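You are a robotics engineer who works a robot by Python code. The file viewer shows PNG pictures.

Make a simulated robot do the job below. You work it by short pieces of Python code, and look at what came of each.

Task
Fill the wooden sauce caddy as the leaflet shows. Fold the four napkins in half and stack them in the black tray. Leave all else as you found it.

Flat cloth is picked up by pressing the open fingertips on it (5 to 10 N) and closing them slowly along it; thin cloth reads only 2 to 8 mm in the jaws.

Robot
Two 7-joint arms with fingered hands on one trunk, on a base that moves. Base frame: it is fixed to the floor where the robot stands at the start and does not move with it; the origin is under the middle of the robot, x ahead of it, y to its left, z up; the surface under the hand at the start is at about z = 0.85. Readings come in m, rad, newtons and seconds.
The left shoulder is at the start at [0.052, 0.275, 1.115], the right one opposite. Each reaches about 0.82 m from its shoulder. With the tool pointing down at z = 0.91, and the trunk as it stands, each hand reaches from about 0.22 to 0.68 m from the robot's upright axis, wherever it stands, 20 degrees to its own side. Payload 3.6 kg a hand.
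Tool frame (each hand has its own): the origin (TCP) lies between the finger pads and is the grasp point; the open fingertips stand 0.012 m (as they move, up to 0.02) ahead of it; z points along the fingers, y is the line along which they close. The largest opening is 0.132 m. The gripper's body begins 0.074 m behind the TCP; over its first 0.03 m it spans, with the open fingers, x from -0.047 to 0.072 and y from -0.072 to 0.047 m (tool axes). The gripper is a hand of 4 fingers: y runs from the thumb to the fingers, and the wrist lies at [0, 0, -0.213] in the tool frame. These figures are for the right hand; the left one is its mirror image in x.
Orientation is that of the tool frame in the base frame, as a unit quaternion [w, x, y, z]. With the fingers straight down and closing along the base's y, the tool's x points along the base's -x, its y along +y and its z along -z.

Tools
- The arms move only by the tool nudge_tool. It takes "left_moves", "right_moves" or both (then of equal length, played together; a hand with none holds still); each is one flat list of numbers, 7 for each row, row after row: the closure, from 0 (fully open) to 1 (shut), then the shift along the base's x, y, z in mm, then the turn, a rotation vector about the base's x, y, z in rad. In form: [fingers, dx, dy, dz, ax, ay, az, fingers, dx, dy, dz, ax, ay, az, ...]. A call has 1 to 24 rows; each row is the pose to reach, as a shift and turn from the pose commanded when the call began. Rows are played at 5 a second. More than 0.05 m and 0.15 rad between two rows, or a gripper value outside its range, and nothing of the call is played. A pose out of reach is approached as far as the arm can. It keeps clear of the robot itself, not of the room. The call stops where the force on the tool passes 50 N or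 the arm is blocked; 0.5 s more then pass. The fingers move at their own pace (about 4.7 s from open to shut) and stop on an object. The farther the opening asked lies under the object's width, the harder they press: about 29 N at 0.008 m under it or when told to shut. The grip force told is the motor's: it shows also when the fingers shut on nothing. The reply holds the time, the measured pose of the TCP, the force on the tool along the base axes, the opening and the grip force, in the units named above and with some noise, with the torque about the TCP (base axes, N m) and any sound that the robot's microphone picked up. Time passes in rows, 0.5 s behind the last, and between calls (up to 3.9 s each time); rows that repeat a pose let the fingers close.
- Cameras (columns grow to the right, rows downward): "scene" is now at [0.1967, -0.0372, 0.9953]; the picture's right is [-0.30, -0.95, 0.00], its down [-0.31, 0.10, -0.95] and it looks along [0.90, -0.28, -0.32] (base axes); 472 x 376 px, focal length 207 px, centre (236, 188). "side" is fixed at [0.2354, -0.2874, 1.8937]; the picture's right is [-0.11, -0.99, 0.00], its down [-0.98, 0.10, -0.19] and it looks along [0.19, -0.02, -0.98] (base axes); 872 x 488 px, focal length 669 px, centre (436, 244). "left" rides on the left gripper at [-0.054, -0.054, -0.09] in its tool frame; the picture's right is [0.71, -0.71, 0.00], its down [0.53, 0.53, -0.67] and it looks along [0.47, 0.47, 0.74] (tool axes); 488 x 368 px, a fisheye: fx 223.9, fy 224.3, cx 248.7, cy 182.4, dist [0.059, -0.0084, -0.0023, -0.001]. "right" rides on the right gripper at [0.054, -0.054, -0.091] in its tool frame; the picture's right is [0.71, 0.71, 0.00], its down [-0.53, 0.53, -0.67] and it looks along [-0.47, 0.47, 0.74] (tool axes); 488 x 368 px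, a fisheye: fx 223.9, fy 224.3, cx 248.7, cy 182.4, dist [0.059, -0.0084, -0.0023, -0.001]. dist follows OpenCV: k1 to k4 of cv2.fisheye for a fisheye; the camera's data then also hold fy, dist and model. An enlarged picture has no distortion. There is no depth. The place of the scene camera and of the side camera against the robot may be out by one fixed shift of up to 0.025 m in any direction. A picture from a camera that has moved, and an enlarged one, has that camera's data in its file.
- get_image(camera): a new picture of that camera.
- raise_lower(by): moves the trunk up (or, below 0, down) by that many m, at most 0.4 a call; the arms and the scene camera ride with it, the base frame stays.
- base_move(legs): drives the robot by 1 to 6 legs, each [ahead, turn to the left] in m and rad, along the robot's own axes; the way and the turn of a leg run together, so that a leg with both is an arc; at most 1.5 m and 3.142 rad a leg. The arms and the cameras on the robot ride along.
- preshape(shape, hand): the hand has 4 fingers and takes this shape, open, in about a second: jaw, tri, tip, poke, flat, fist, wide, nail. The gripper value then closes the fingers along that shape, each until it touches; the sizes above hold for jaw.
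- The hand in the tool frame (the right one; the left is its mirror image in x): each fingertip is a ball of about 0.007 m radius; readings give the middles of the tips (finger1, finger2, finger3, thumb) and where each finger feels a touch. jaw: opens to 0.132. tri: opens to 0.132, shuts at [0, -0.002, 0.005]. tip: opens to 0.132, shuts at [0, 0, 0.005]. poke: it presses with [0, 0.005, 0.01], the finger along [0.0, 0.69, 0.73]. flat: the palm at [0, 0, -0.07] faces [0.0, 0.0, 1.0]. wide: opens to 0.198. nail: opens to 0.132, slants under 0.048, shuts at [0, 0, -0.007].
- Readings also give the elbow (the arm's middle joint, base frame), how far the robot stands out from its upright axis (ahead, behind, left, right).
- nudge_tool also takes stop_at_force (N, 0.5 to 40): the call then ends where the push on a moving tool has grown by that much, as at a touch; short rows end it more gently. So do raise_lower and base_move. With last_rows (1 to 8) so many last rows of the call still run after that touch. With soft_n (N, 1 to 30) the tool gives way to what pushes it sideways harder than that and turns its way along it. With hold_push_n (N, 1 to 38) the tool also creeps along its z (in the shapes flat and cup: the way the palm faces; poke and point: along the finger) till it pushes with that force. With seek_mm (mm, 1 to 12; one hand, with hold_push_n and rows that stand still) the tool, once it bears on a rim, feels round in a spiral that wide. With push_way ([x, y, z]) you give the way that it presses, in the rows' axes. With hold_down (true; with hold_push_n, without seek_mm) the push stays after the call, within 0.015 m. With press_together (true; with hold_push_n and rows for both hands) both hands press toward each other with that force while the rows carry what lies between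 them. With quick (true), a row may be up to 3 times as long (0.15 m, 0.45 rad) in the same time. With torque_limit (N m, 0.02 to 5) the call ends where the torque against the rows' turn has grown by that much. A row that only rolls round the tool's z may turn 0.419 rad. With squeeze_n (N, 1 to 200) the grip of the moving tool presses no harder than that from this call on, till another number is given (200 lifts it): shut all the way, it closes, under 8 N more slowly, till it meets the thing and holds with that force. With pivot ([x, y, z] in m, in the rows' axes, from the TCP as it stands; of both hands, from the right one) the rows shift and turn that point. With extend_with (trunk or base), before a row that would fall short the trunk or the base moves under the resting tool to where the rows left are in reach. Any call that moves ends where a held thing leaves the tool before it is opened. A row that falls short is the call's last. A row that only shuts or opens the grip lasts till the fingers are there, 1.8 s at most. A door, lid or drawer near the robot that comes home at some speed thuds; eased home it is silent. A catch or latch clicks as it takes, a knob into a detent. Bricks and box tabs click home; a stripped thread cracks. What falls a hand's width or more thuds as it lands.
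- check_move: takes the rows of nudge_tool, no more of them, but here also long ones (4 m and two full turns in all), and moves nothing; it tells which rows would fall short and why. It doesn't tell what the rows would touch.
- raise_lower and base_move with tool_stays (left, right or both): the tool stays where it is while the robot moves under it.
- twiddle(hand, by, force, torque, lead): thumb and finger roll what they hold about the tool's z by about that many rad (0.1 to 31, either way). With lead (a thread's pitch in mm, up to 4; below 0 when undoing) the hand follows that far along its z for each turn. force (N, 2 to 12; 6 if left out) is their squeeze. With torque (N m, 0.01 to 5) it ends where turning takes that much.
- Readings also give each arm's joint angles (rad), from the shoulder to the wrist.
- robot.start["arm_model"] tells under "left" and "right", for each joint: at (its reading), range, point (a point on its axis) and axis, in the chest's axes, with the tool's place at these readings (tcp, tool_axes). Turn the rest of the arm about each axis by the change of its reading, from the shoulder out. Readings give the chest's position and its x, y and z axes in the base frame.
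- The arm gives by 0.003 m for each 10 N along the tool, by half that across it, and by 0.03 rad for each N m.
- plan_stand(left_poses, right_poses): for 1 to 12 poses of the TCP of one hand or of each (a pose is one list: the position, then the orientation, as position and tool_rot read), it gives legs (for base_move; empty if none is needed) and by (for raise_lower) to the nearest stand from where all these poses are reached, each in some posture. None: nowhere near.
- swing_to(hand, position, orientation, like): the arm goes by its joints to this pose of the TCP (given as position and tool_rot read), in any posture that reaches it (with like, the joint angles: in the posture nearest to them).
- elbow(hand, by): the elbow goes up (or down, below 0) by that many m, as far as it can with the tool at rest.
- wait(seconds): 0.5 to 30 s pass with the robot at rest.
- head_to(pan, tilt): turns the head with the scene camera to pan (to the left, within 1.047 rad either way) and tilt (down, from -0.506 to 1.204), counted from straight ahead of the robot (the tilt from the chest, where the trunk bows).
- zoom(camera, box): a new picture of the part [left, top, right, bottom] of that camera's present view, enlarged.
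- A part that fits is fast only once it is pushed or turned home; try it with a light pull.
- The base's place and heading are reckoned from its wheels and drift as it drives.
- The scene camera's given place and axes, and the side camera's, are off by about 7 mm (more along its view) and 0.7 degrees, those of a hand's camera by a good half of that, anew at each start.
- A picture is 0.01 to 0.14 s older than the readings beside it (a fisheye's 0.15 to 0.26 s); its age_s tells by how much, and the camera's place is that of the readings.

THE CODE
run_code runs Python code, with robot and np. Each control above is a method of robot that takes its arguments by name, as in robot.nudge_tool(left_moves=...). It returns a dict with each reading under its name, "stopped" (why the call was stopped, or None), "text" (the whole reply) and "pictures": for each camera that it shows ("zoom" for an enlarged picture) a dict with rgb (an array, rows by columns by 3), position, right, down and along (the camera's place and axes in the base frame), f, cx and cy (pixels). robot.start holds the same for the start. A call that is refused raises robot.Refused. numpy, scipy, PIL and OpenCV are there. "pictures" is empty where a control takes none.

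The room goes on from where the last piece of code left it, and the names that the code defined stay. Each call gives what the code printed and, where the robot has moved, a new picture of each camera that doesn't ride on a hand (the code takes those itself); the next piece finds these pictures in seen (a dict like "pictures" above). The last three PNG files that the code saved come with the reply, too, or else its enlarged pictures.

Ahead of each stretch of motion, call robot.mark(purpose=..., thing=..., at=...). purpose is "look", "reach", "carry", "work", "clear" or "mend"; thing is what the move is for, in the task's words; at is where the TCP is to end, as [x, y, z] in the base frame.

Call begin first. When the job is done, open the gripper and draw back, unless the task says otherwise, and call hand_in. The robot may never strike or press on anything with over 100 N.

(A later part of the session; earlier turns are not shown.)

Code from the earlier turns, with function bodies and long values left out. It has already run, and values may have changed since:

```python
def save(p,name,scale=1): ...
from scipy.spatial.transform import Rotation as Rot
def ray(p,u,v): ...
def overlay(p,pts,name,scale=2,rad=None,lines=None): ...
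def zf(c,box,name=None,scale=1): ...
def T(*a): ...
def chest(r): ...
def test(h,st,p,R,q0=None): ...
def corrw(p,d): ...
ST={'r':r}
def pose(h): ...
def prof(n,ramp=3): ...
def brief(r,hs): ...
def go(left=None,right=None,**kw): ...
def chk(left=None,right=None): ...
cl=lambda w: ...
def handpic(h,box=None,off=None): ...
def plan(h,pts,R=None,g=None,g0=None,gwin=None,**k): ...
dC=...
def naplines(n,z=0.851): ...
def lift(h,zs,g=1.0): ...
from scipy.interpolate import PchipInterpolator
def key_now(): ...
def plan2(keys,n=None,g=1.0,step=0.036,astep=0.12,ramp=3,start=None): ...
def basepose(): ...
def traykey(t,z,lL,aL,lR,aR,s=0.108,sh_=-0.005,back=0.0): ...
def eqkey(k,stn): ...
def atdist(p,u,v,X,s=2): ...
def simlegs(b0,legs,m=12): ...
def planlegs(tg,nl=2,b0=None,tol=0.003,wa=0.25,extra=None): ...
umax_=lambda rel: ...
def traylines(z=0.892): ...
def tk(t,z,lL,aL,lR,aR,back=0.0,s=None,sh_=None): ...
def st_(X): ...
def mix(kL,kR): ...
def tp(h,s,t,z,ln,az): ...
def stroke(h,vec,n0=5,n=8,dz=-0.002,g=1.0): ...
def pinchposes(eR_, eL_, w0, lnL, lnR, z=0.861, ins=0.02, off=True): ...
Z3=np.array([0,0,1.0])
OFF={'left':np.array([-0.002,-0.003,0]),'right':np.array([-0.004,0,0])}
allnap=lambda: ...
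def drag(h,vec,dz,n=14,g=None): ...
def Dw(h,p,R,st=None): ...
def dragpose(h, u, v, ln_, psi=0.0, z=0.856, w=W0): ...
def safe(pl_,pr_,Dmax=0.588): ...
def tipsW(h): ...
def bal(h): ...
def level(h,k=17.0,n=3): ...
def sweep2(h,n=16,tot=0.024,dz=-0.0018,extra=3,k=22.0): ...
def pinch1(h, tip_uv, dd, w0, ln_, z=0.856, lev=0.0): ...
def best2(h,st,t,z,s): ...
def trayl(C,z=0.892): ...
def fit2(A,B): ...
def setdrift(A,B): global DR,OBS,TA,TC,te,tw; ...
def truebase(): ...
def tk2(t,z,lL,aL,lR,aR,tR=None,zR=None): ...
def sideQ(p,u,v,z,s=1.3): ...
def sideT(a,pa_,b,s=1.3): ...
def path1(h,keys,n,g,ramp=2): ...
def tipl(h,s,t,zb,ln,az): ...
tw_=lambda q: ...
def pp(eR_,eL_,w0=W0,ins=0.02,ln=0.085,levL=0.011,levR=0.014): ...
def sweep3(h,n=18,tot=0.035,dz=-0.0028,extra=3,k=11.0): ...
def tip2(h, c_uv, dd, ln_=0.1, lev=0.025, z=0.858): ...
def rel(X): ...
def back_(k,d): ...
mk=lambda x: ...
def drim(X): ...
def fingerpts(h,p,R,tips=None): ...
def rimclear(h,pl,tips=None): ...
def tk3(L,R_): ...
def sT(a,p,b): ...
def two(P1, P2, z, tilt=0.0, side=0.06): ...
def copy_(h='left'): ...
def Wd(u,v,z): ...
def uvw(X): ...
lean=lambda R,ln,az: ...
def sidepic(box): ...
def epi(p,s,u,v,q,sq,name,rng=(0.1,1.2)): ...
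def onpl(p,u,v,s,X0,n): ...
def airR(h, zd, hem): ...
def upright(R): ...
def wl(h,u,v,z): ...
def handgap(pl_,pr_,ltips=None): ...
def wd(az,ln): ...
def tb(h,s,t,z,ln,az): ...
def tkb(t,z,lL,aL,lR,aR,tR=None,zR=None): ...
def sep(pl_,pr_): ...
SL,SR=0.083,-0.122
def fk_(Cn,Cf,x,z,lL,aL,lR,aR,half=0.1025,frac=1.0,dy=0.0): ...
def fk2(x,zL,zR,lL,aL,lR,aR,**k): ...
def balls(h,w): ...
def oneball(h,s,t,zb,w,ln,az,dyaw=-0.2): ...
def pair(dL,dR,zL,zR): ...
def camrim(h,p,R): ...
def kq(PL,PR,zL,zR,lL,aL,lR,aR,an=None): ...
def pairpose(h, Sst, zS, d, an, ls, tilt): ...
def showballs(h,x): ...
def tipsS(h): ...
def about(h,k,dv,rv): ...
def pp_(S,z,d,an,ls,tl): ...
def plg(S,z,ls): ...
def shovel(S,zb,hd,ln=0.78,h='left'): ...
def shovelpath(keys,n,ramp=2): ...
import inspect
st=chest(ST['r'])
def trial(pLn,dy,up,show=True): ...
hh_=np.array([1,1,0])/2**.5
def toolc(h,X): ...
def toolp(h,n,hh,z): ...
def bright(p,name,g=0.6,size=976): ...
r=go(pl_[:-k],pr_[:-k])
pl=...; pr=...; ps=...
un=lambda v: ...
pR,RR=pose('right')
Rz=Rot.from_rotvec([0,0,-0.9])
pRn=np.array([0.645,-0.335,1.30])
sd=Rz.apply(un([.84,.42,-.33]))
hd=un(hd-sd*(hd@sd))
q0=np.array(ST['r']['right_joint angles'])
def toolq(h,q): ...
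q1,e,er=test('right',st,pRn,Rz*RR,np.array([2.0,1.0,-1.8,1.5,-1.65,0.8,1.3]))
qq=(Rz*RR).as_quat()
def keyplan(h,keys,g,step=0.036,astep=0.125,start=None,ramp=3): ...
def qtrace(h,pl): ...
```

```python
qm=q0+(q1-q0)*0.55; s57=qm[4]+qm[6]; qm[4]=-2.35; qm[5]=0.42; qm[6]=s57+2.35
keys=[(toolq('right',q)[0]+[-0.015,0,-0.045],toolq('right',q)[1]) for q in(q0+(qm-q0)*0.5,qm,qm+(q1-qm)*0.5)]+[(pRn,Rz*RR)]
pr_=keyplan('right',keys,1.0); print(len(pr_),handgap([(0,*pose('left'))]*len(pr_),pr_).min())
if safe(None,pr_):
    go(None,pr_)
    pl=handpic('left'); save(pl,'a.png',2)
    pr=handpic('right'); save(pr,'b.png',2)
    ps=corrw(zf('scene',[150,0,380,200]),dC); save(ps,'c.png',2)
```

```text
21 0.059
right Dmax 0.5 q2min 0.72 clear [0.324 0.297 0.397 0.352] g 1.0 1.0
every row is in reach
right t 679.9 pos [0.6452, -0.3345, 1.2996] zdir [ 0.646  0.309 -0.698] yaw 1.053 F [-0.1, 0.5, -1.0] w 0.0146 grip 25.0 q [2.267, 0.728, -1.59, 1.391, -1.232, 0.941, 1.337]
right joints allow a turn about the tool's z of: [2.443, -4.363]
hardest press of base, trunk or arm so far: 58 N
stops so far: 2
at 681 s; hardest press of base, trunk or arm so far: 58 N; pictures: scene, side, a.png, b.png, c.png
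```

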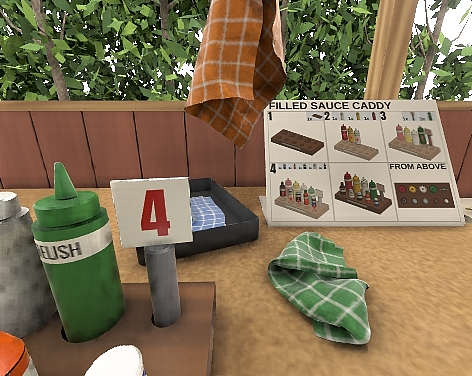

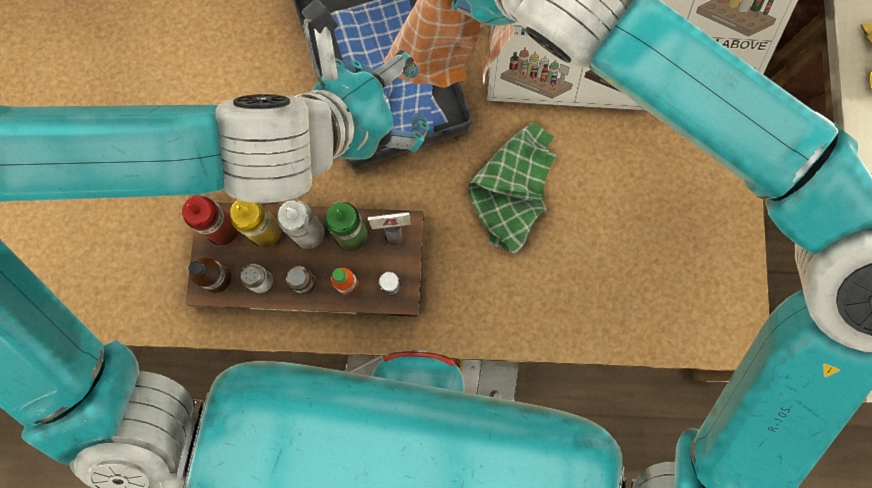

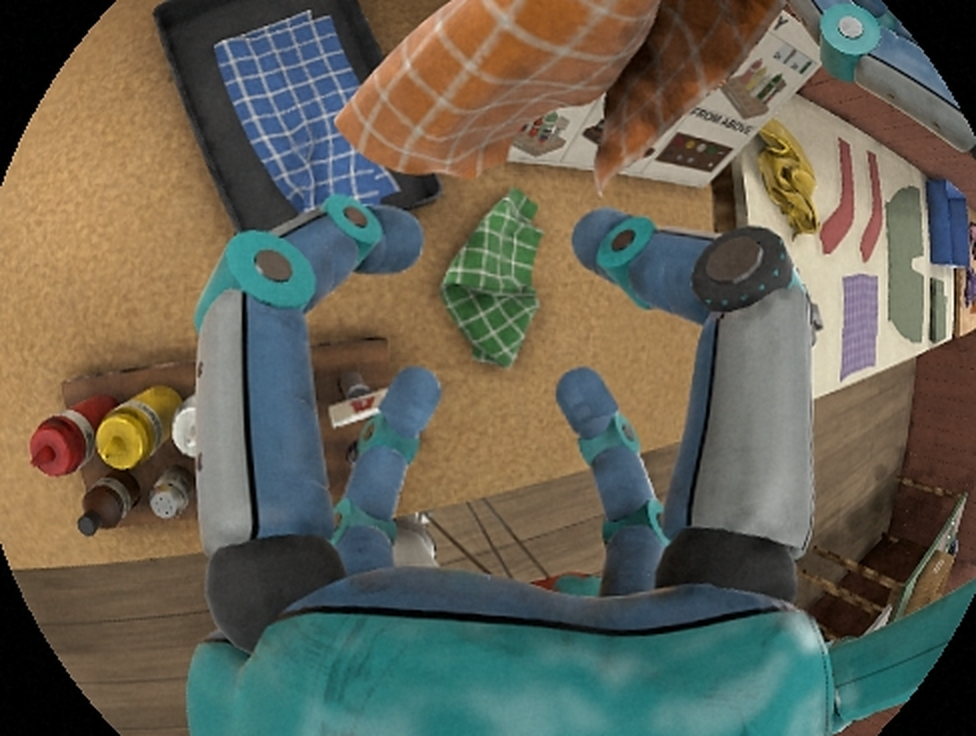

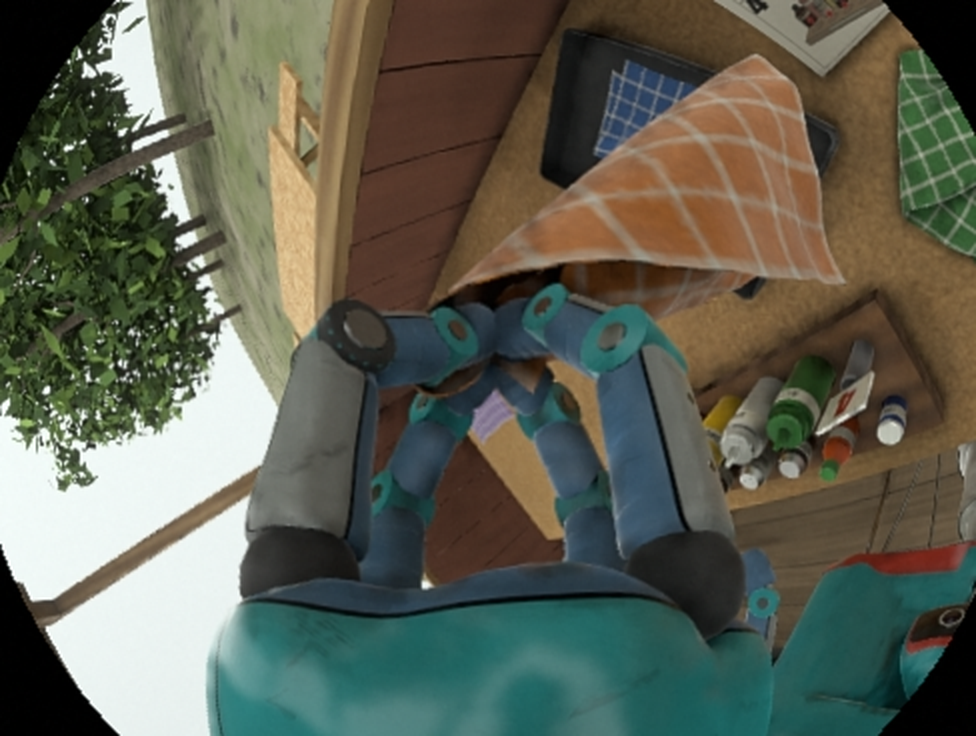

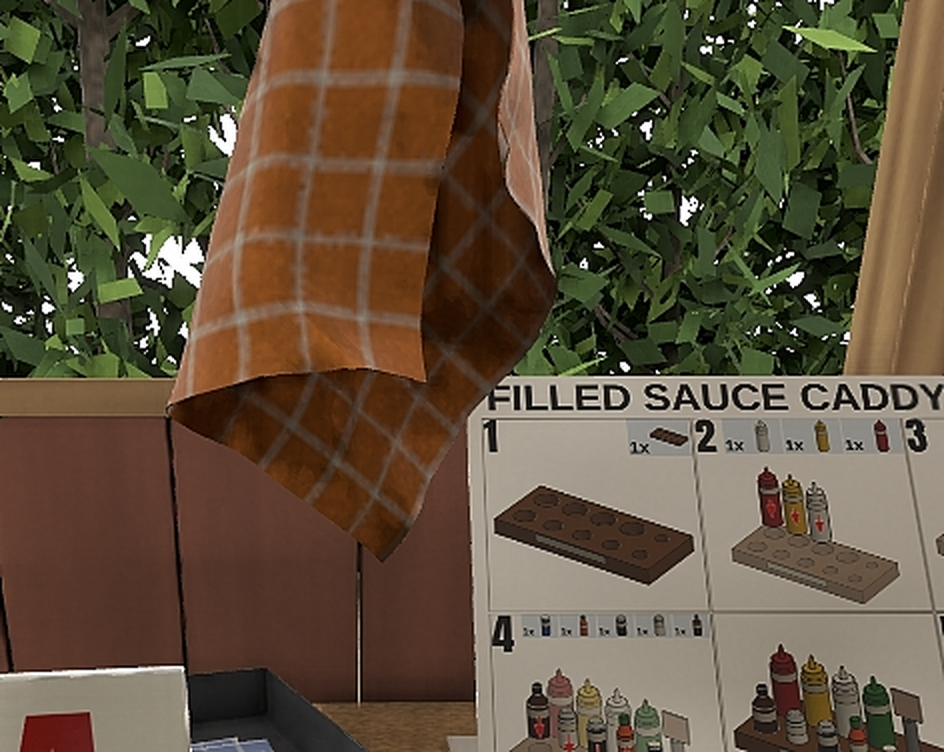

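```python
Bn,e=T((pl,2,600,193),(pr,2,843,283),(ps,2,507,185)); print(Bn.round(3),e, T((pl,2,600,193),(pr,2,843,283)))
ow=0.22; zd=sd*np.cos(ow)-hd*np.sin(ow); Rl=airR('left',zd,hd)
Rl=Rl*Rot.from_rotvec([0,0,-0.1])
pg=Bn+0.019*(sd+hd)-OFF['left']-Rl.apply([0,0,.005]); pre=pg-zd*0.06
pl_=plan('left',[pre-zd*0.04+[-0.005,0.012,0.0],pre],Rl,cl(0.048))
full=pl_+plan('left',[pg],Rl,cl(0.048),start=(pre,Rl))
print(qtrace('left',full)[::3].round(2),qtrace('left',full)[-1].round(2))
print(handgap(full,[(0,*pose('right'))]*len(full),ltips=balls('left',0.05))); safe(full,None)
```

```text
[ 0.58  -0.36   1.147] [2.6 2.3 2.6] (array([ 0.5793, -0.3592,  1.1514]), array([0.1, 0.1]))
[[ 2.43  1.1  -1.69  2.11 -1.38  0.99  1.    0.    0.  ]
 [ 2.44  1.06 -1.73  2.17 -1.54  0.91  1.48  0.    0.  ]
 [ 2.43  0.97 -1.75  2.21 -1.78  0.9   2.11  0.    0.  ]
 [ 2.37  0.86 -1.73  2.19 -1.98  0.99  2.68  0.    0.  ]
 [ 2.13  0.78 -1.51  2.15 -2.12  1.26  2.95  0.    0.  ]
 [ 1.97  0.69 -1.5   1.98 -2.25  1.24  2.91  0.    0.  ]] [ 1.97  0.69 -1.5   1.98 -2.25  1.24  2.91  0.    0.  ]
[0.059 0.058 0.057 0.056 0.056 0.056 0.056 0.058 0.06  0.062 0.062 0.058 0.056 0.055 0.053 0.049]
left Dmax 0.378 q2min 0.69 clear [0.159 0.15  0.154 0.198] g 0.64 0.64
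every row is in reach
at 682 s; hardest press of base, trunk or arm so far: 58 N; pictures: scene, side
```

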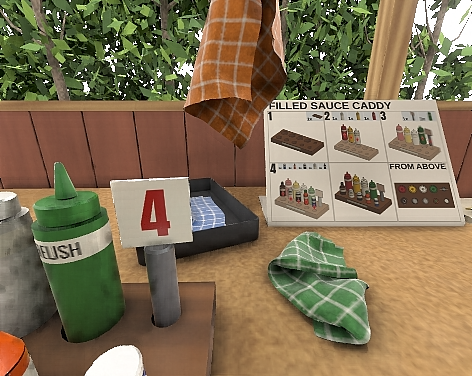

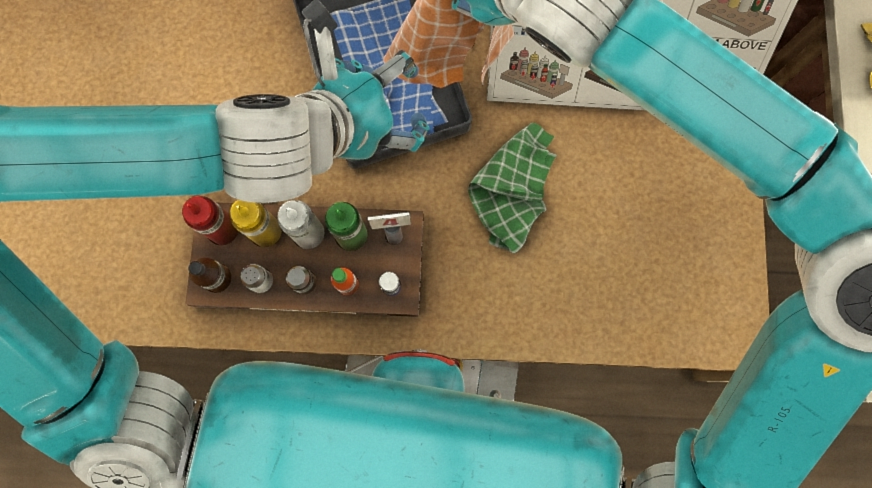

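```python
Ls=[]
for u,v in((425,381),(421,323),(430,247),(445,167),(461,80)):
    o,d=ray(ps,u/2,v/2); Ls.append(o+d*np.linspace(.25,.5,30)[:,None])
plz=handpic('left',[220,0,370,110]); overlay(plz,[Bn],'a.png',2,lines=Ls)
pz=sidepic([420,0,530,100]); overlay(pz,[Bn],'b.png',1.2,lines=Ls)
```

```text
at 682 s; hardest press of base, trunk or arm so far: 58 N; pictures: a.png, b.png
```

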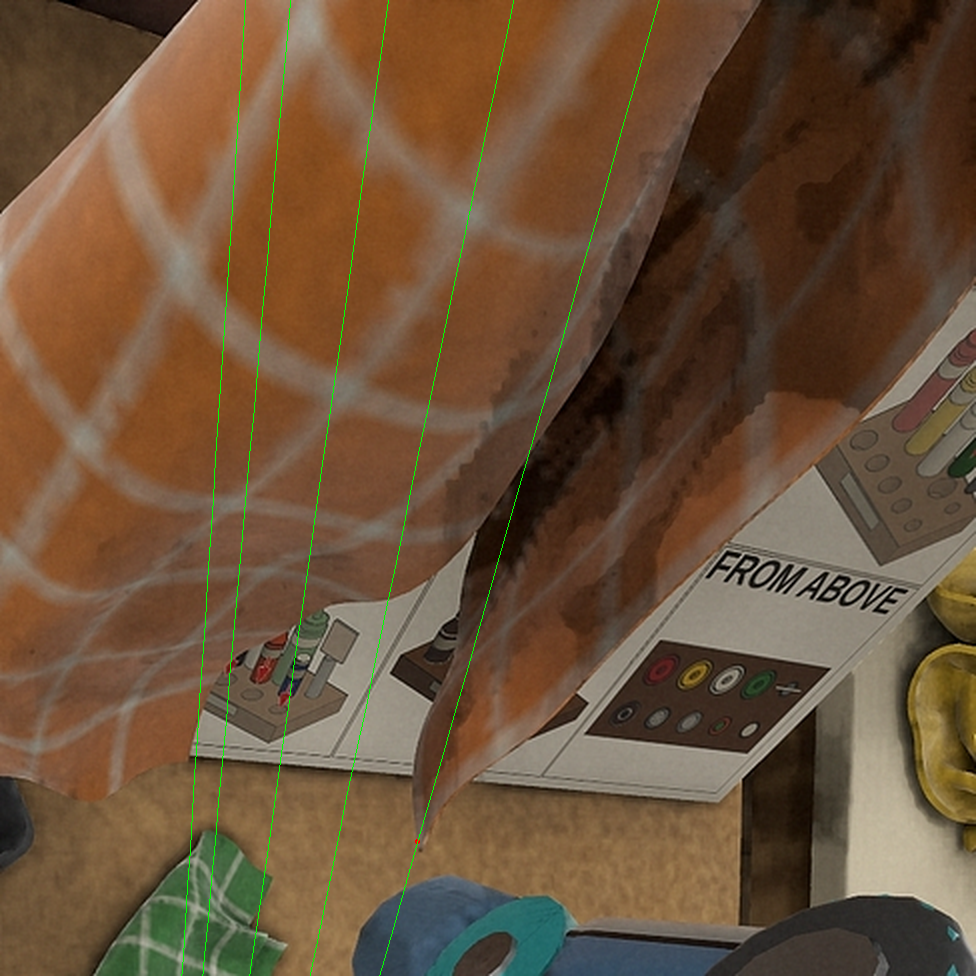

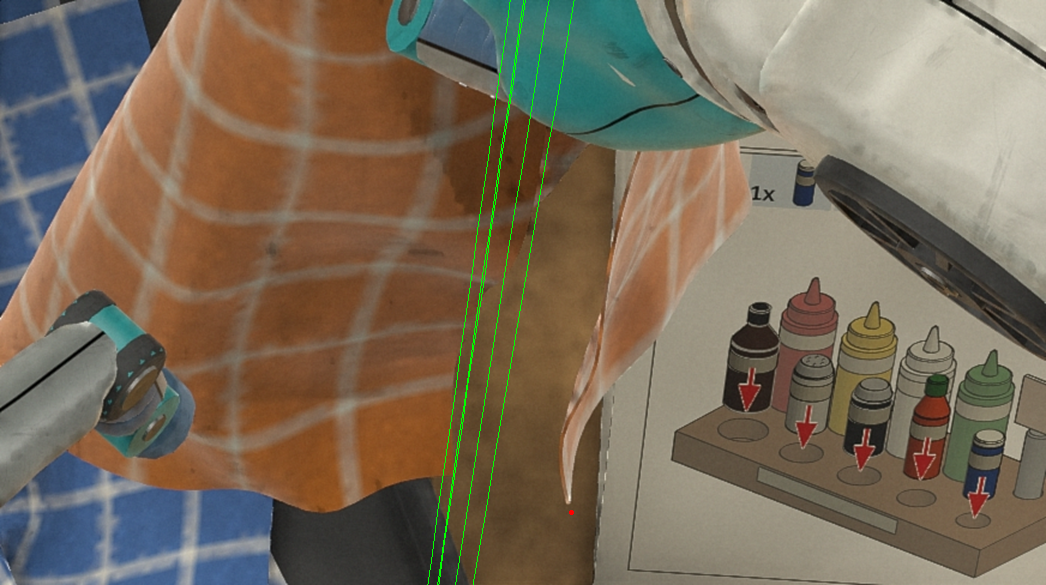

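```python
Bn=T((plz,2,421,853),(pr,2,843,283),(pz,1.2,569,505))[0]; print(Bn.round(3))
Rl=airR('left',zd,hd)*Rot.from_rotvec([0,0,-0.15])
pg=Bn+0.018*(sd+hd)-OFF['left']-Rl.apply([0,0,.005])
def toolc2(h,p,R,X):
    x=R.inv().apply(np.array(X)-p-OFF[h]); sx=1 if h=='right' else -1
    return np.round([(sx*x[0]-x[1])/2**.5,(sx*x[0]+x[1])/2**.5,x[2]],3)
for a,b in(((461,80),(545,425)),((445,167),(385,603)),((430,247),(300,620))):
    X,e=T((ps,2,*a),(plz,2,*b)); print(X.round(3),e,toolc2('left',pg,Rl,X))
print('B',toolc2('left',pg,Rl,Bn))
for a,b in(((500,130),(590,685)),((505,70),(735,540))):
    X,e=T((ps,2,*a),(plz,2,*b)); print('hem',X.round(3),e,toolc2('left',pg,Rl,X))
```

```text
[ 0.578 -0.359  1.15 ]
[ 0.633 -0.356  1.193] [0.6 0.6] [-0.    -0.046  0.008]
[ 0.619 -0.347  1.161] [0.2 0.2] [ 0.018 -0.015  0.011]
[ 0.626 -0.343  1.137] [0.1 0.1] [ 0.032 -0.002  0.027]
B [ 0.003  0.021 -0.009]
hem [ 0.602 -0.37   1.174] [9.3 9.3] [-0.012 -0.01   0.002]
hem [ 0.616 -0.375  1.199] [10.9 10.9] [-0.024 -0.036  0.001]
at 682 s; hardest press of base, trunk or arm so far: 58 N; pictures: none, as the robot has not moved
```

```python
for ro in(-0.15,0,0.15):
    Rl=airR('left',zd,hd)*Rot.from_rotvec([0,0,ro]); pg=Bn+0.016*(sd+hd)-OFF['left']-Rl.apply([0,0,.005]); pre=pg-zd*0.04
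    pl_=plan('left',[pre-zd*0.05+[-0.005,0.01,0.0],pre],Rl,cl(0.036)); full=pl_+plan('left',[pg],Rl,cl(0.036),start=(pre,Rl))
    print(ro,qtrace('left',full)[-1].round(2),toolc2('left',pg,Rl,np.array([0.616,-0.375,1.199])),toolc2('left',pg,Rl,Bn)); chk(full,None)
```

```text
-0.15 [ 1.91  0.68 -1.42  2.   -2.27  1.31  2.92  0.    0.  ] [-0.024 -0.039  0.002] [ 0.003  0.019 -0.007]
every row is in reach
0 [ 2.15  0.69 -1.68  2.   -2.2   1.11  2.93  0.    0.  ] [-0.018 -0.042  0.002] [-0.     0.019 -0.007]
every row is in reach
0.15 [ 2.22  0.68 -1.76  2.   -2.18  1.05  2.83  0.    0.  ] [-0.011 -0.044  0.002] [-0.003  0.019 -0.007]
every row is in reach
at 682 s; hardest press of base, trunk or arm so far: 58 N; pictures: scene, side
```

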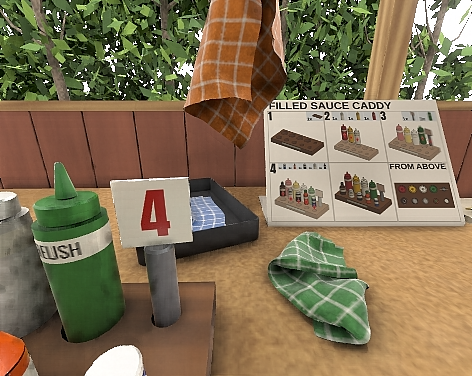

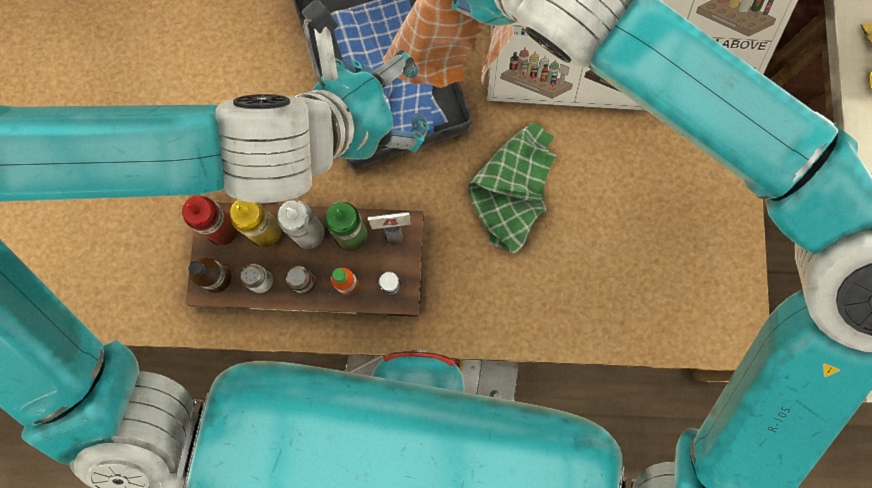

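```python
Rl=airR('left',zd,hd)*Rot.from_rotvec([0,0,0.2]); pg=Bn+0.016*(sd+hd)-OFF['left']-Rl.apply([0,0,.005]); pre=pg-zd*0.04
pl_=plan('left',[pre-zd*0.05+[-0.005,0.01,0.0],pre],Rl,cl(0.036))
print(handgap(pl_,[(0,*pose('right'))]*len(pl_),ltips=balls('left',0.04)).min())
if safe(pl_,None):
    robot.mark(purpose='reach',thing='second corner of the orange napkin',at=list(pg))
    go(pl_,None)
    pl=handpic('left',[170,60,330,220]); bright(pl,'a.png',0.7)
    pr=handpic('right'); save(pr,'b.png',2)
    pz=sidepic([420,20,560,140]); save(pz,'c.png',1.2)
```

```text
0.052
left Dmax 0.349 q2min 0.74 clear [0.164 0.156 0.18  0.222] g 0.73 0.73
every row is in reach
left t 685.1 pos [0.567, -0.3406, 1.1815] zdir [ 0.743 -0.418 -0.523] yaw 2.267 F [-0.7, 0.2, -0.1] w 0.0366 grip 0.0 q [2.293, 0.737, -1.728, 2.107, -2.107, 1.096, 2.803]
left joints allow a turn about the tool's z of: [6.283, -1.222]
hardest press of base, trunk or arm so far: 58 N
stops so far: 2
at 685 s; hardest press of base, trunk or arm so far: 58 N; pictures: scene, side, a.png, b.png, c.png
```

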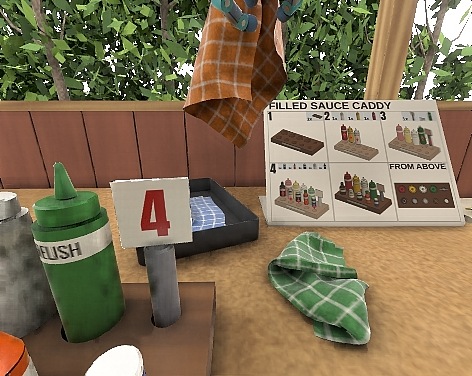

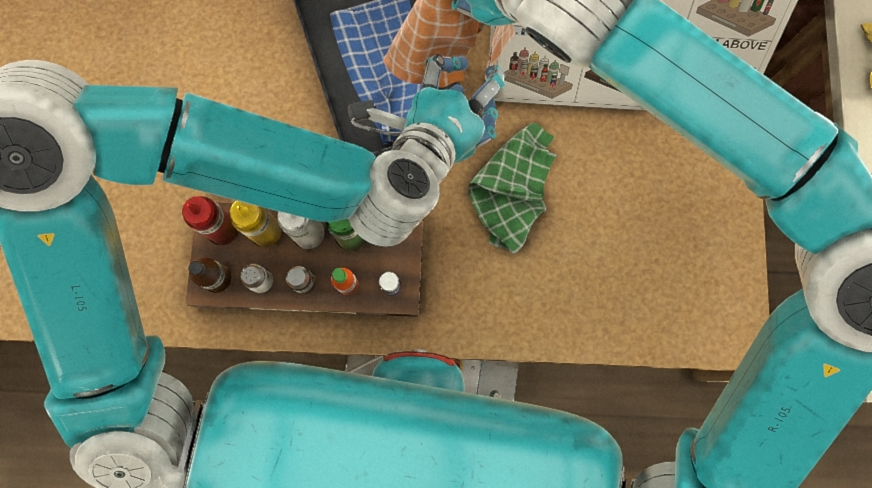

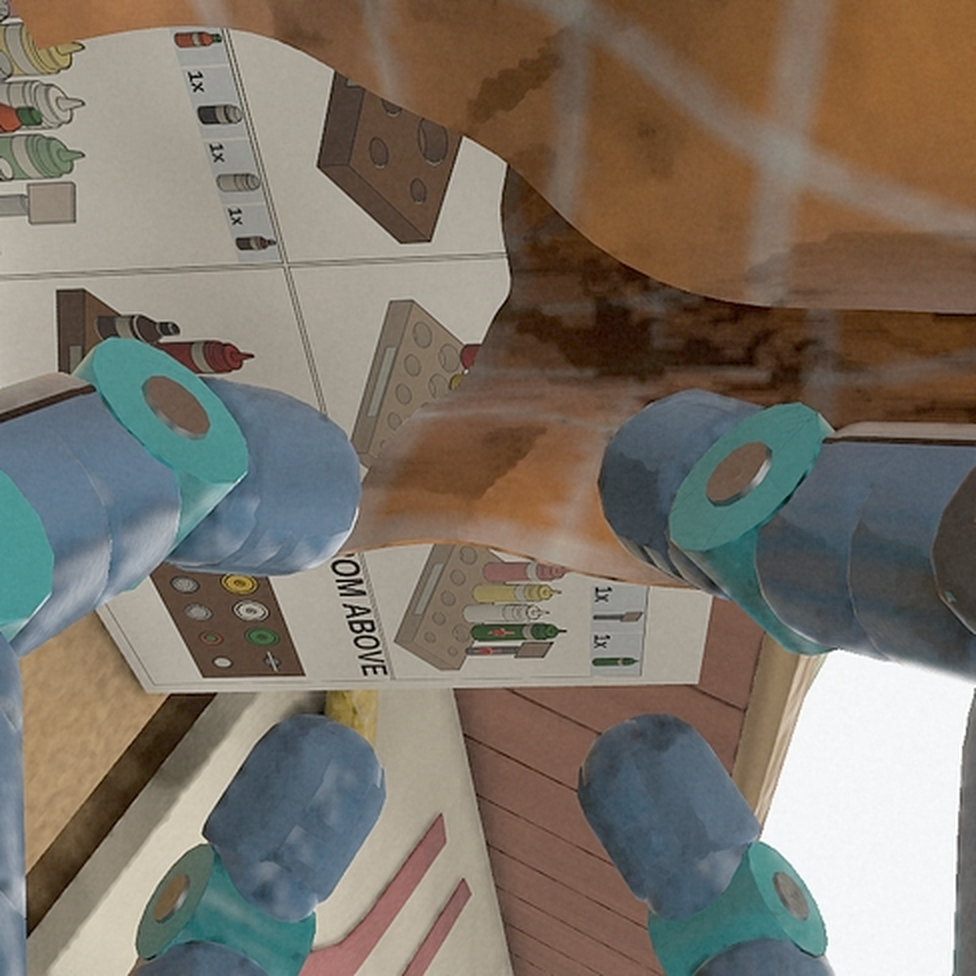

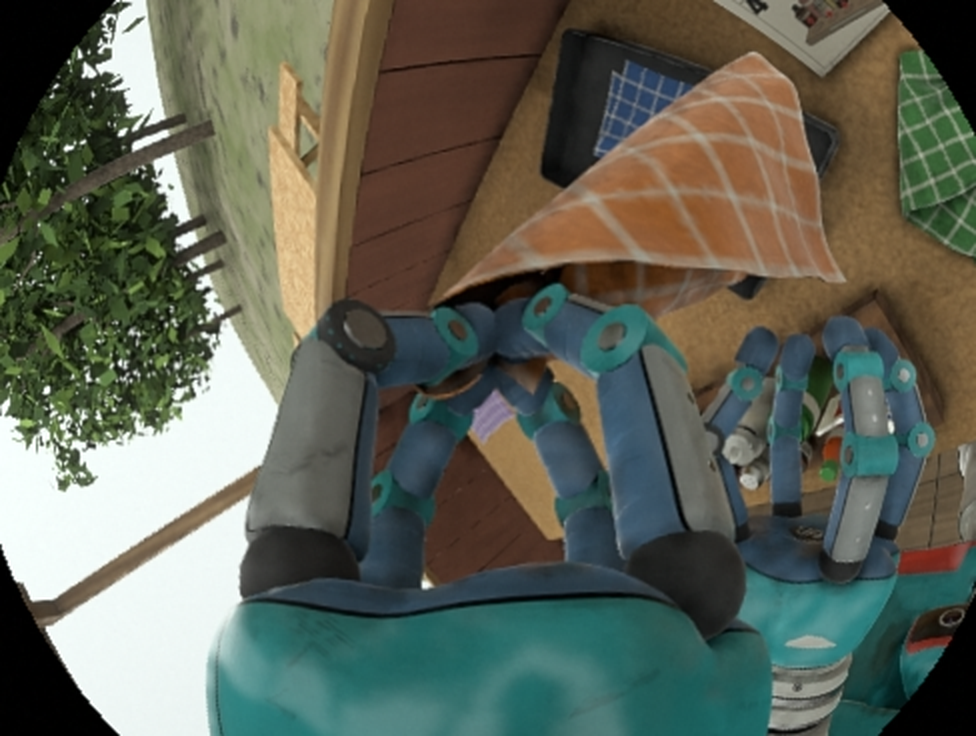

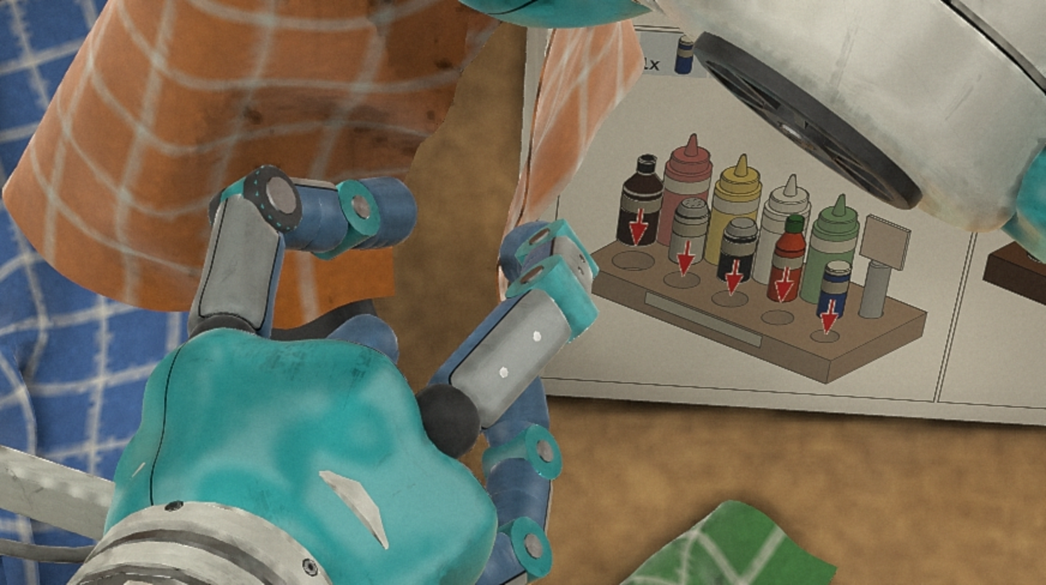

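```python
def rayz(h,p,s,u,v,zs):
    o,d=ray(p,u/s,v/s); a=toolc2(h,*pose(h),o); P_,R_=pose(h); dz=R_.inv().apply(d)[2]; z0=R_.inv().apply(o-P_-OFF[h])[2]
    return [toolc(h,o+d*(z-z0)/dz) for z in zs]
for u,v in((350,553),(470,541),(570,560),(700,588)): print((u,v),rayz('left',pl,2,u,v,(0.03,0.04)))
print(toolc('left',Bn),toolc('left',T((pr,2,842,281),(pz,1.2,500,300))[0]))
Ls=[]
for u,v in((350,553),(470,541),(570,560),(700,588)):
    o,d=ray(pl,u/2,v/2); Ls.append(o+d*np.linspace(.1,.2,11)[:,None])
prz=handpic('right',[340,100,460,200]); overlay(prz,np.vstack(Ls),'a.png',2,lines=Ls)
```

```text
(350, 553) [array([-0.003,  0.014,  0.03 ]), array([-0.01 ,  0.015,  0.04 ])]
(470, 541) [array([-0.002,  0.   ,  0.03 ]), array([-0.008,  0.   ,  0.04 ])]
(570, 560) [array([-0.004, -0.011,  0.03 ]), array([-0.011, -0.012,  0.04 ])]
(700, 588) [array([-0.008, -0.026,  0.03 ]), array([-0.015, -0.029,  0.04 ])]
[-0.004  0.018  0.033] [-0.006  0.009  0.032]
at 685 s; hardest press of base, trunk or arm so far: 58 N; pictures: a.png
```

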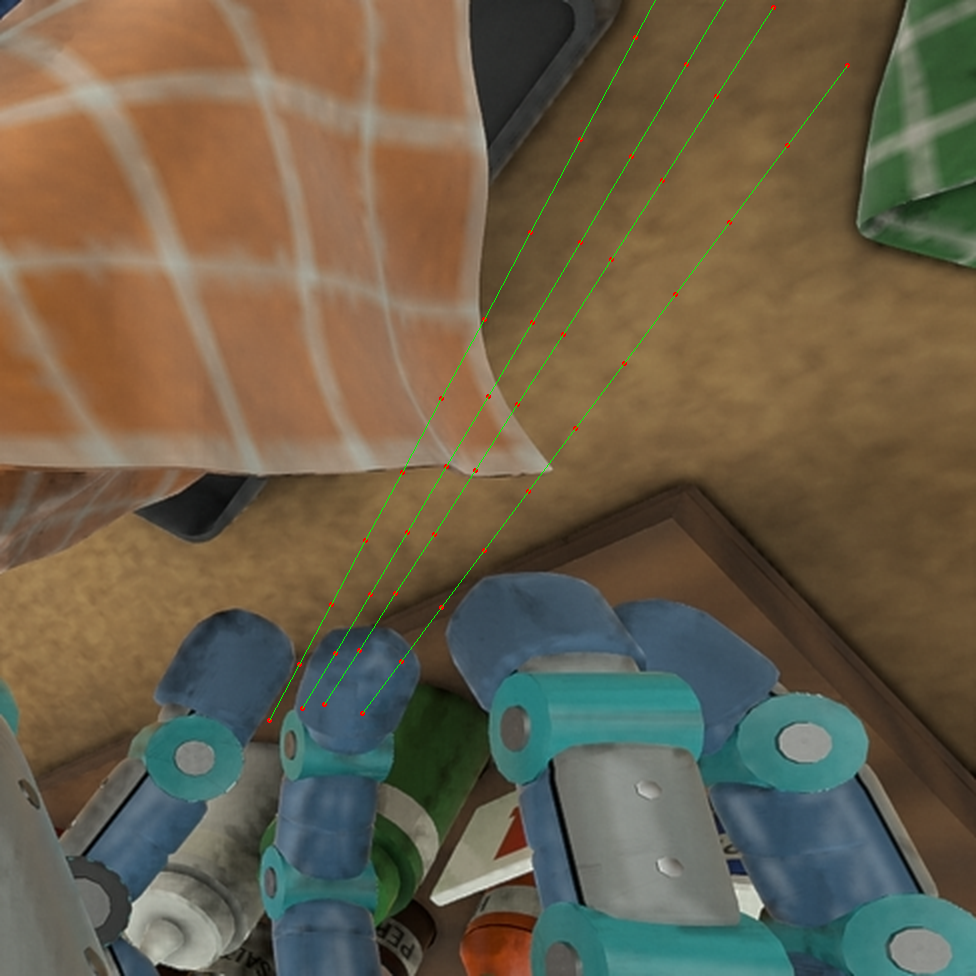

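```python
pl_=plan('left',[toolp('left',-0.004,0,0.015),toolp('left',-0.006,0.0,0.040)],None,cl(0.036),n=6)
go(pl_,None)
pl=handpic('left',[170,60,330,220]); bright(pl,'a.png',0.7)
pr=handpic('right',[320,80,460,200]); save(pr,'b.png',1.6)
```

```text
left t 686.7 pos [0.5946, -0.3624, 1.1616] zdir [ 0.743 -0.419 -0.522] yaw 2.266 F [-1.0, 0.2, 0.1] w 0.0366 grip 0.0 q [2.231, 0.66, -1.761, 1.99, -2.164, 1.052, 2.789]
left joints allow a turn about the tool's z of: [6.283, -1.222]
hardest press of base, trunk or arm so far: 58 N
stops so far: 2
at 687 s; hardest press of base, trunk or arm so far: 58 N; pictures: scene, side, a.png, b.png
```

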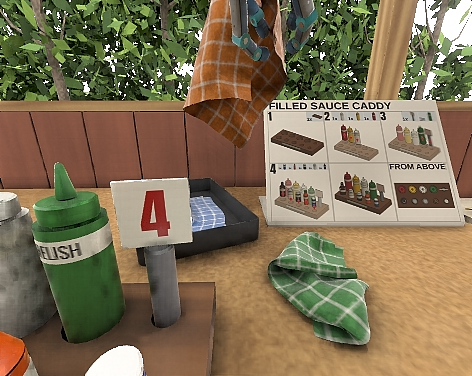

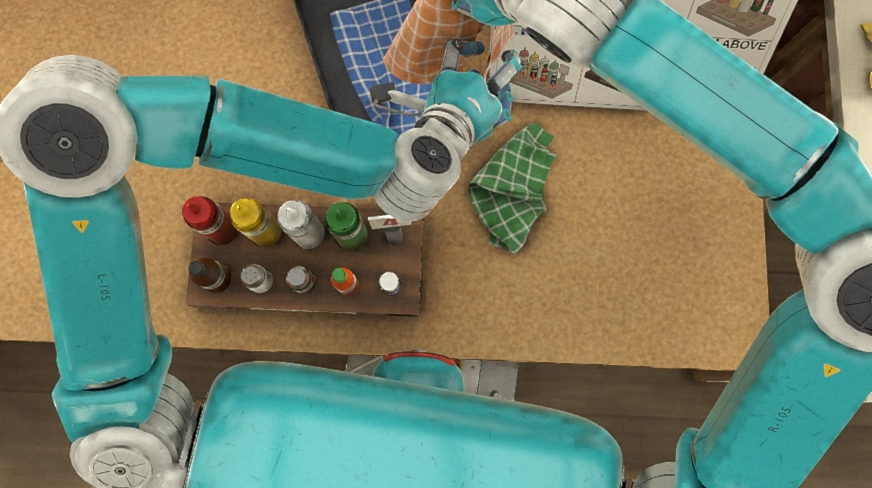

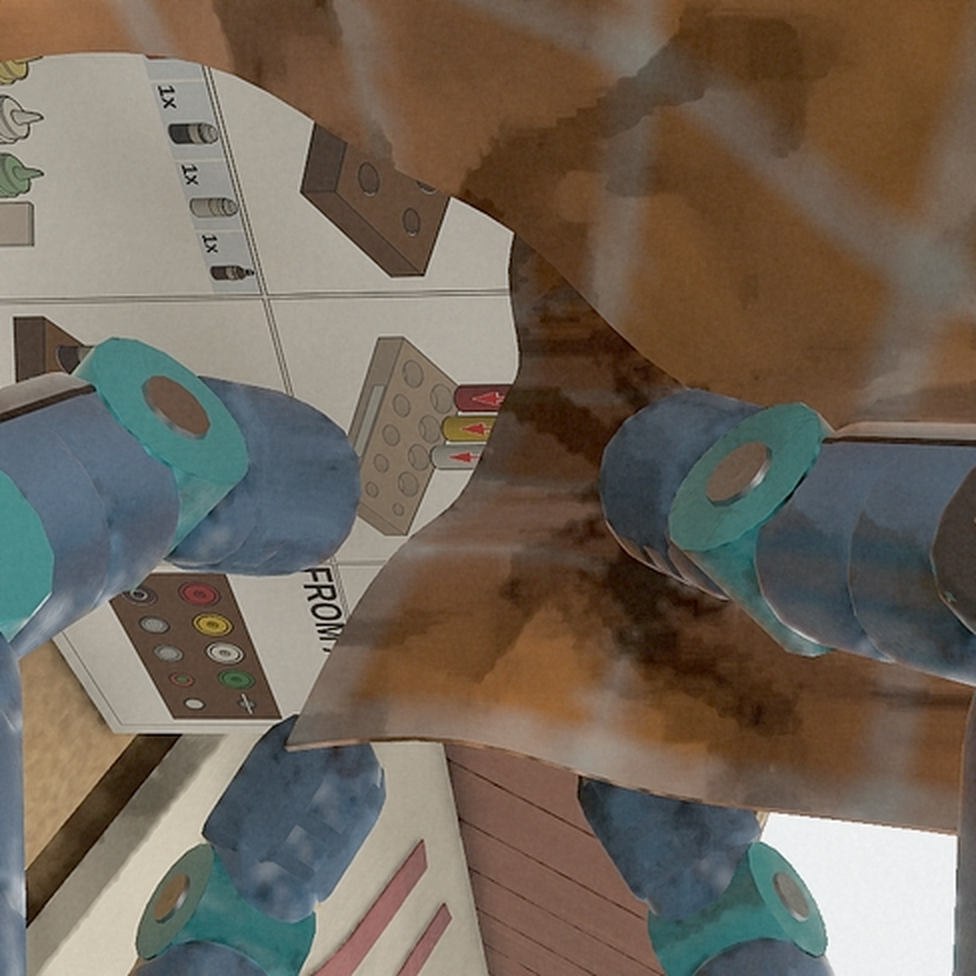

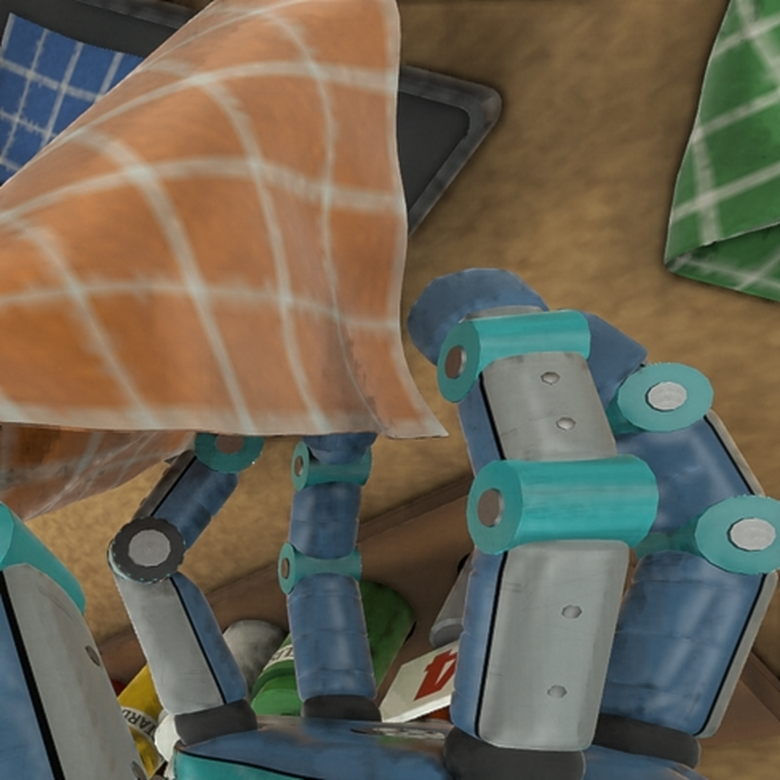

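```python
t_=toolp('left',0.0,-0.0045,0.0); R_=pose('left')[1]
go([(g,t_,R_) for g in(0.78,0.83,0.88,0.93,0.97,1,1,1)],None,squeeze_n=25)
pl=handpic('left',[170,60,330,220]); bright(pl,'a.png',0.7)
pr=handpic('right',[320,80,460,200]); save(pr,'b.png',1.6)
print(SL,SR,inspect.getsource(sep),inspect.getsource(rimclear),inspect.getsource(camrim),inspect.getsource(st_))
```

```text
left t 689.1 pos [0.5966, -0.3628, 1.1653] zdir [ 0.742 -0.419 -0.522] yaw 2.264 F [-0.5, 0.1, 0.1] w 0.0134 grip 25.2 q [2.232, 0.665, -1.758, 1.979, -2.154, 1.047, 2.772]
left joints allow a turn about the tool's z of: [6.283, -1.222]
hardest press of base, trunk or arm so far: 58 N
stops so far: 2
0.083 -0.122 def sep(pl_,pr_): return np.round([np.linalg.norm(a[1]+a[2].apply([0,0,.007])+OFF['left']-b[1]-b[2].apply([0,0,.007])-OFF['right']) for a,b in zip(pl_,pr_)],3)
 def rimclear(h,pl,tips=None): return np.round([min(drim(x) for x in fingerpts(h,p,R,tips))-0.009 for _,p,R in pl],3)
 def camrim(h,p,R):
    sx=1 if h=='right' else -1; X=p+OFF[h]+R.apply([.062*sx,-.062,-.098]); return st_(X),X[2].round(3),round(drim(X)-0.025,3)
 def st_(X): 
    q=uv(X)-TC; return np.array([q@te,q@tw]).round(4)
at 690 s; hardest press of base, trunk or arm so far: 58 N; pictures: scene, side, a.png, b.png
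```

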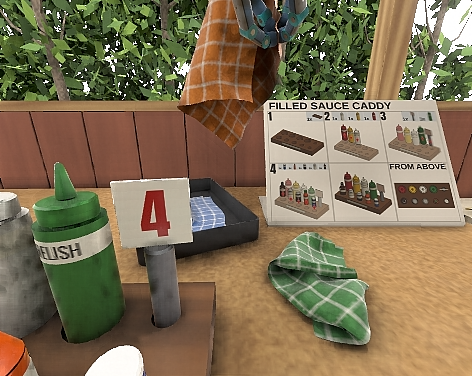

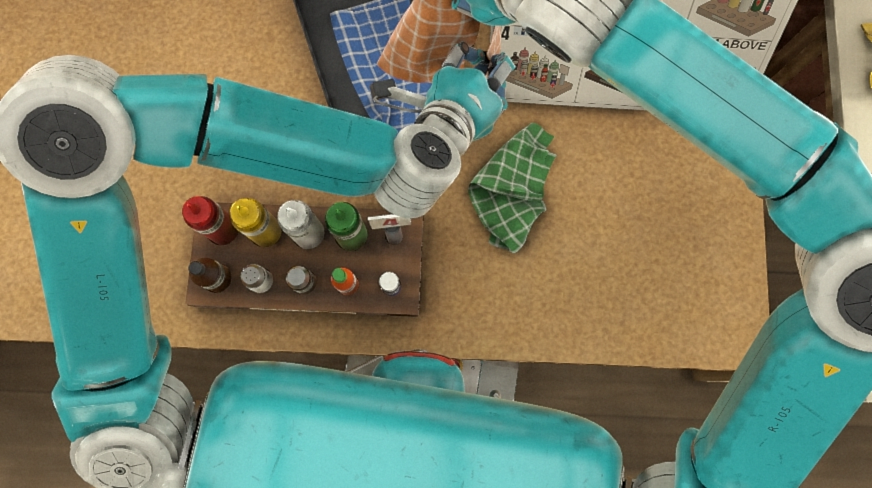

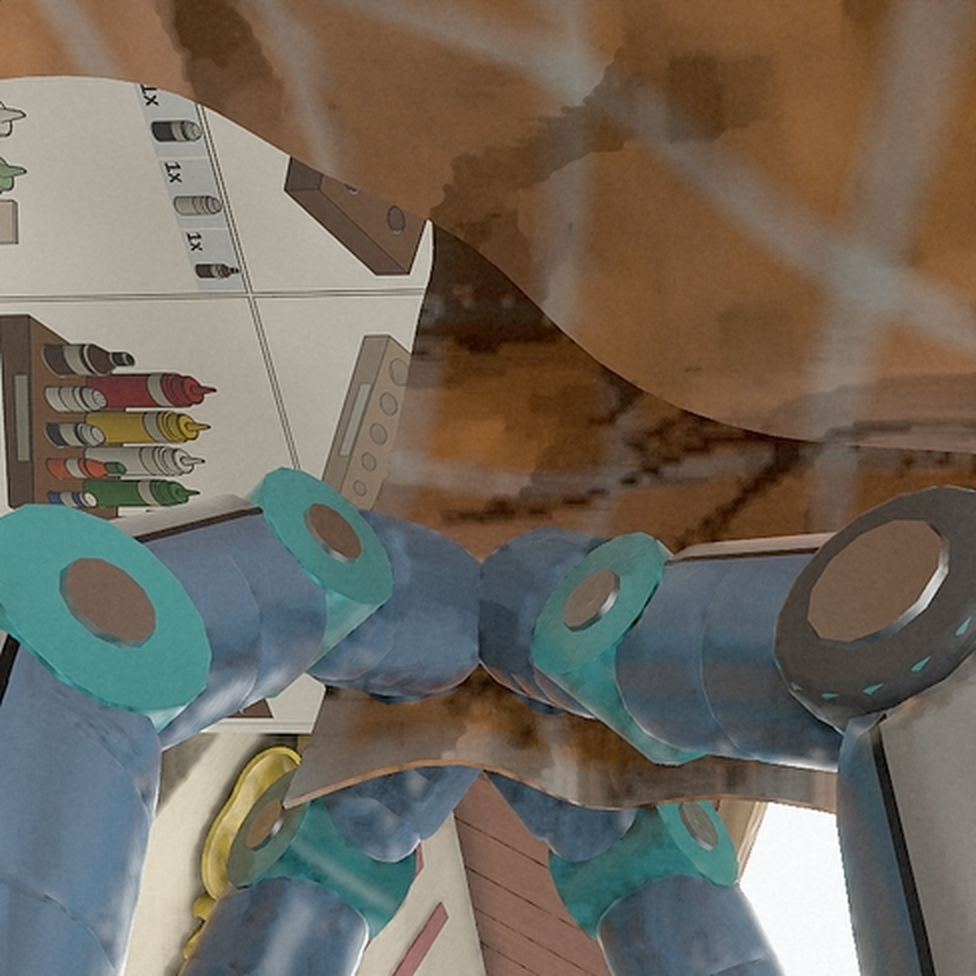

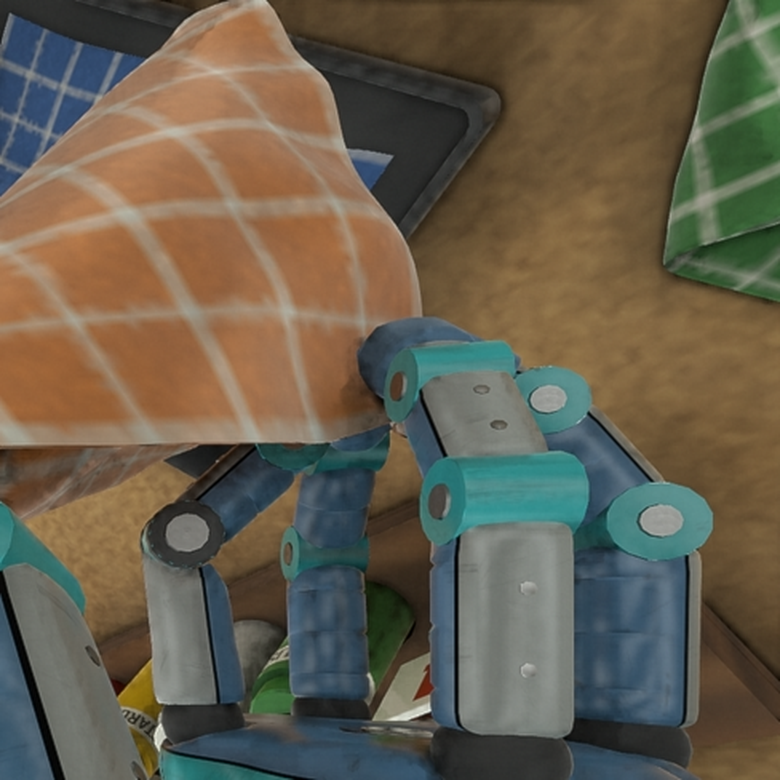

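```python
pL,RL=pose('left'); pR,RR=pose('right')
k1=(np.array([0.565,-0.265,1.28]),Rot.from_rotvec([0,0,-0.15])*lean(RL,-0.2,-0.37),np.array([0.66,-0.385,1.27]),Rot.from_rotvec([0,0,0.35])*RR)
pl_,pr_=plan2([k1]); print(len(pl_),sep(pl_,pr_),handgap(pl_,pr_)); safe(pl_,pr_)
def tz(az,ln): return np.r_[np.sin(ln)*np.array([np.cos(az),np.sin(az)]),-np.cos(ln)]
for az in(0.3,0.6,0.9):
    Rl=airR('left',tz(az,0.65),tz(az,0.65-np.pi/2)); pt=np.array([0.645,-0.21,1.28])
    q,e,er=test('left',st,pt,Rl,np.array([2.1,0.7,-1.45,1.3,-1.1,1.5,-0.5])); print(az,q.round(2),round(e,4),round(er,3),round(Dw('left',pt,Rl),3))
    A_=pt+tz(az,-0.45)*0.2; Rr=airR('right',tz(az,1.0),tz(az,1.0+np.pi/2))
    q,e,er=test('right',st,A_,Rr,np.array([2.0,1.0,-1.6,1.9,-1.5,0.8,1.3])); print('  R',A_.round(2),q.round(2),round(e,4),round(Dw('right',A_,Rr),3))
```

```text
8 [0.14  0.13  0.121 0.118 0.123 0.132 0.14  0.144] [0.044 0.042 0.04  0.046 0.06  0.077 0.091 0.096]
left Dmax 0.377 q2min 0.68 clear [0.168 0.165 0.186 0.214] g 1.0 1.0
right Dmax 0.518 q2min 0.72 clear [0.323 0.3   0.397 0.396] g 1.0 1.0
every row is in reach
0.3 [ 2.3   0.79 -1.61  1.49 -1.47  1.66 -0.75] 0.0 0.0 0.482
  R [ 0.56 -0.24  1.1 ] [ 2.02  0.45 -1.59  1.99 -2.36  1.15  2.6 ] 0.0001 0.375
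0.6 [ 2.32  0.65 -1.69  1.31 -1.41  1.79 -0.57] 0.0 0.0 0.513
  R [ 0.57 -0.26  1.1 ] [ 1.87  0.66 -1.56  2.03 -2.4   0.81  2.25] 0.0 0.367
0.9 [ 2.32  0.52 -1.76  1.08 -1.34  1.92 -0.43] 0.0002 0.0 0.546
  R [ 0.59 -0.28  1.1 ] [ 1.79  0.77 -1.57  1.89 -2.    0.41  1.58] 0.0002 0.399
at 691 s; hardest press of base, trunk or arm so far: 58 N; pictures: scene, side
```

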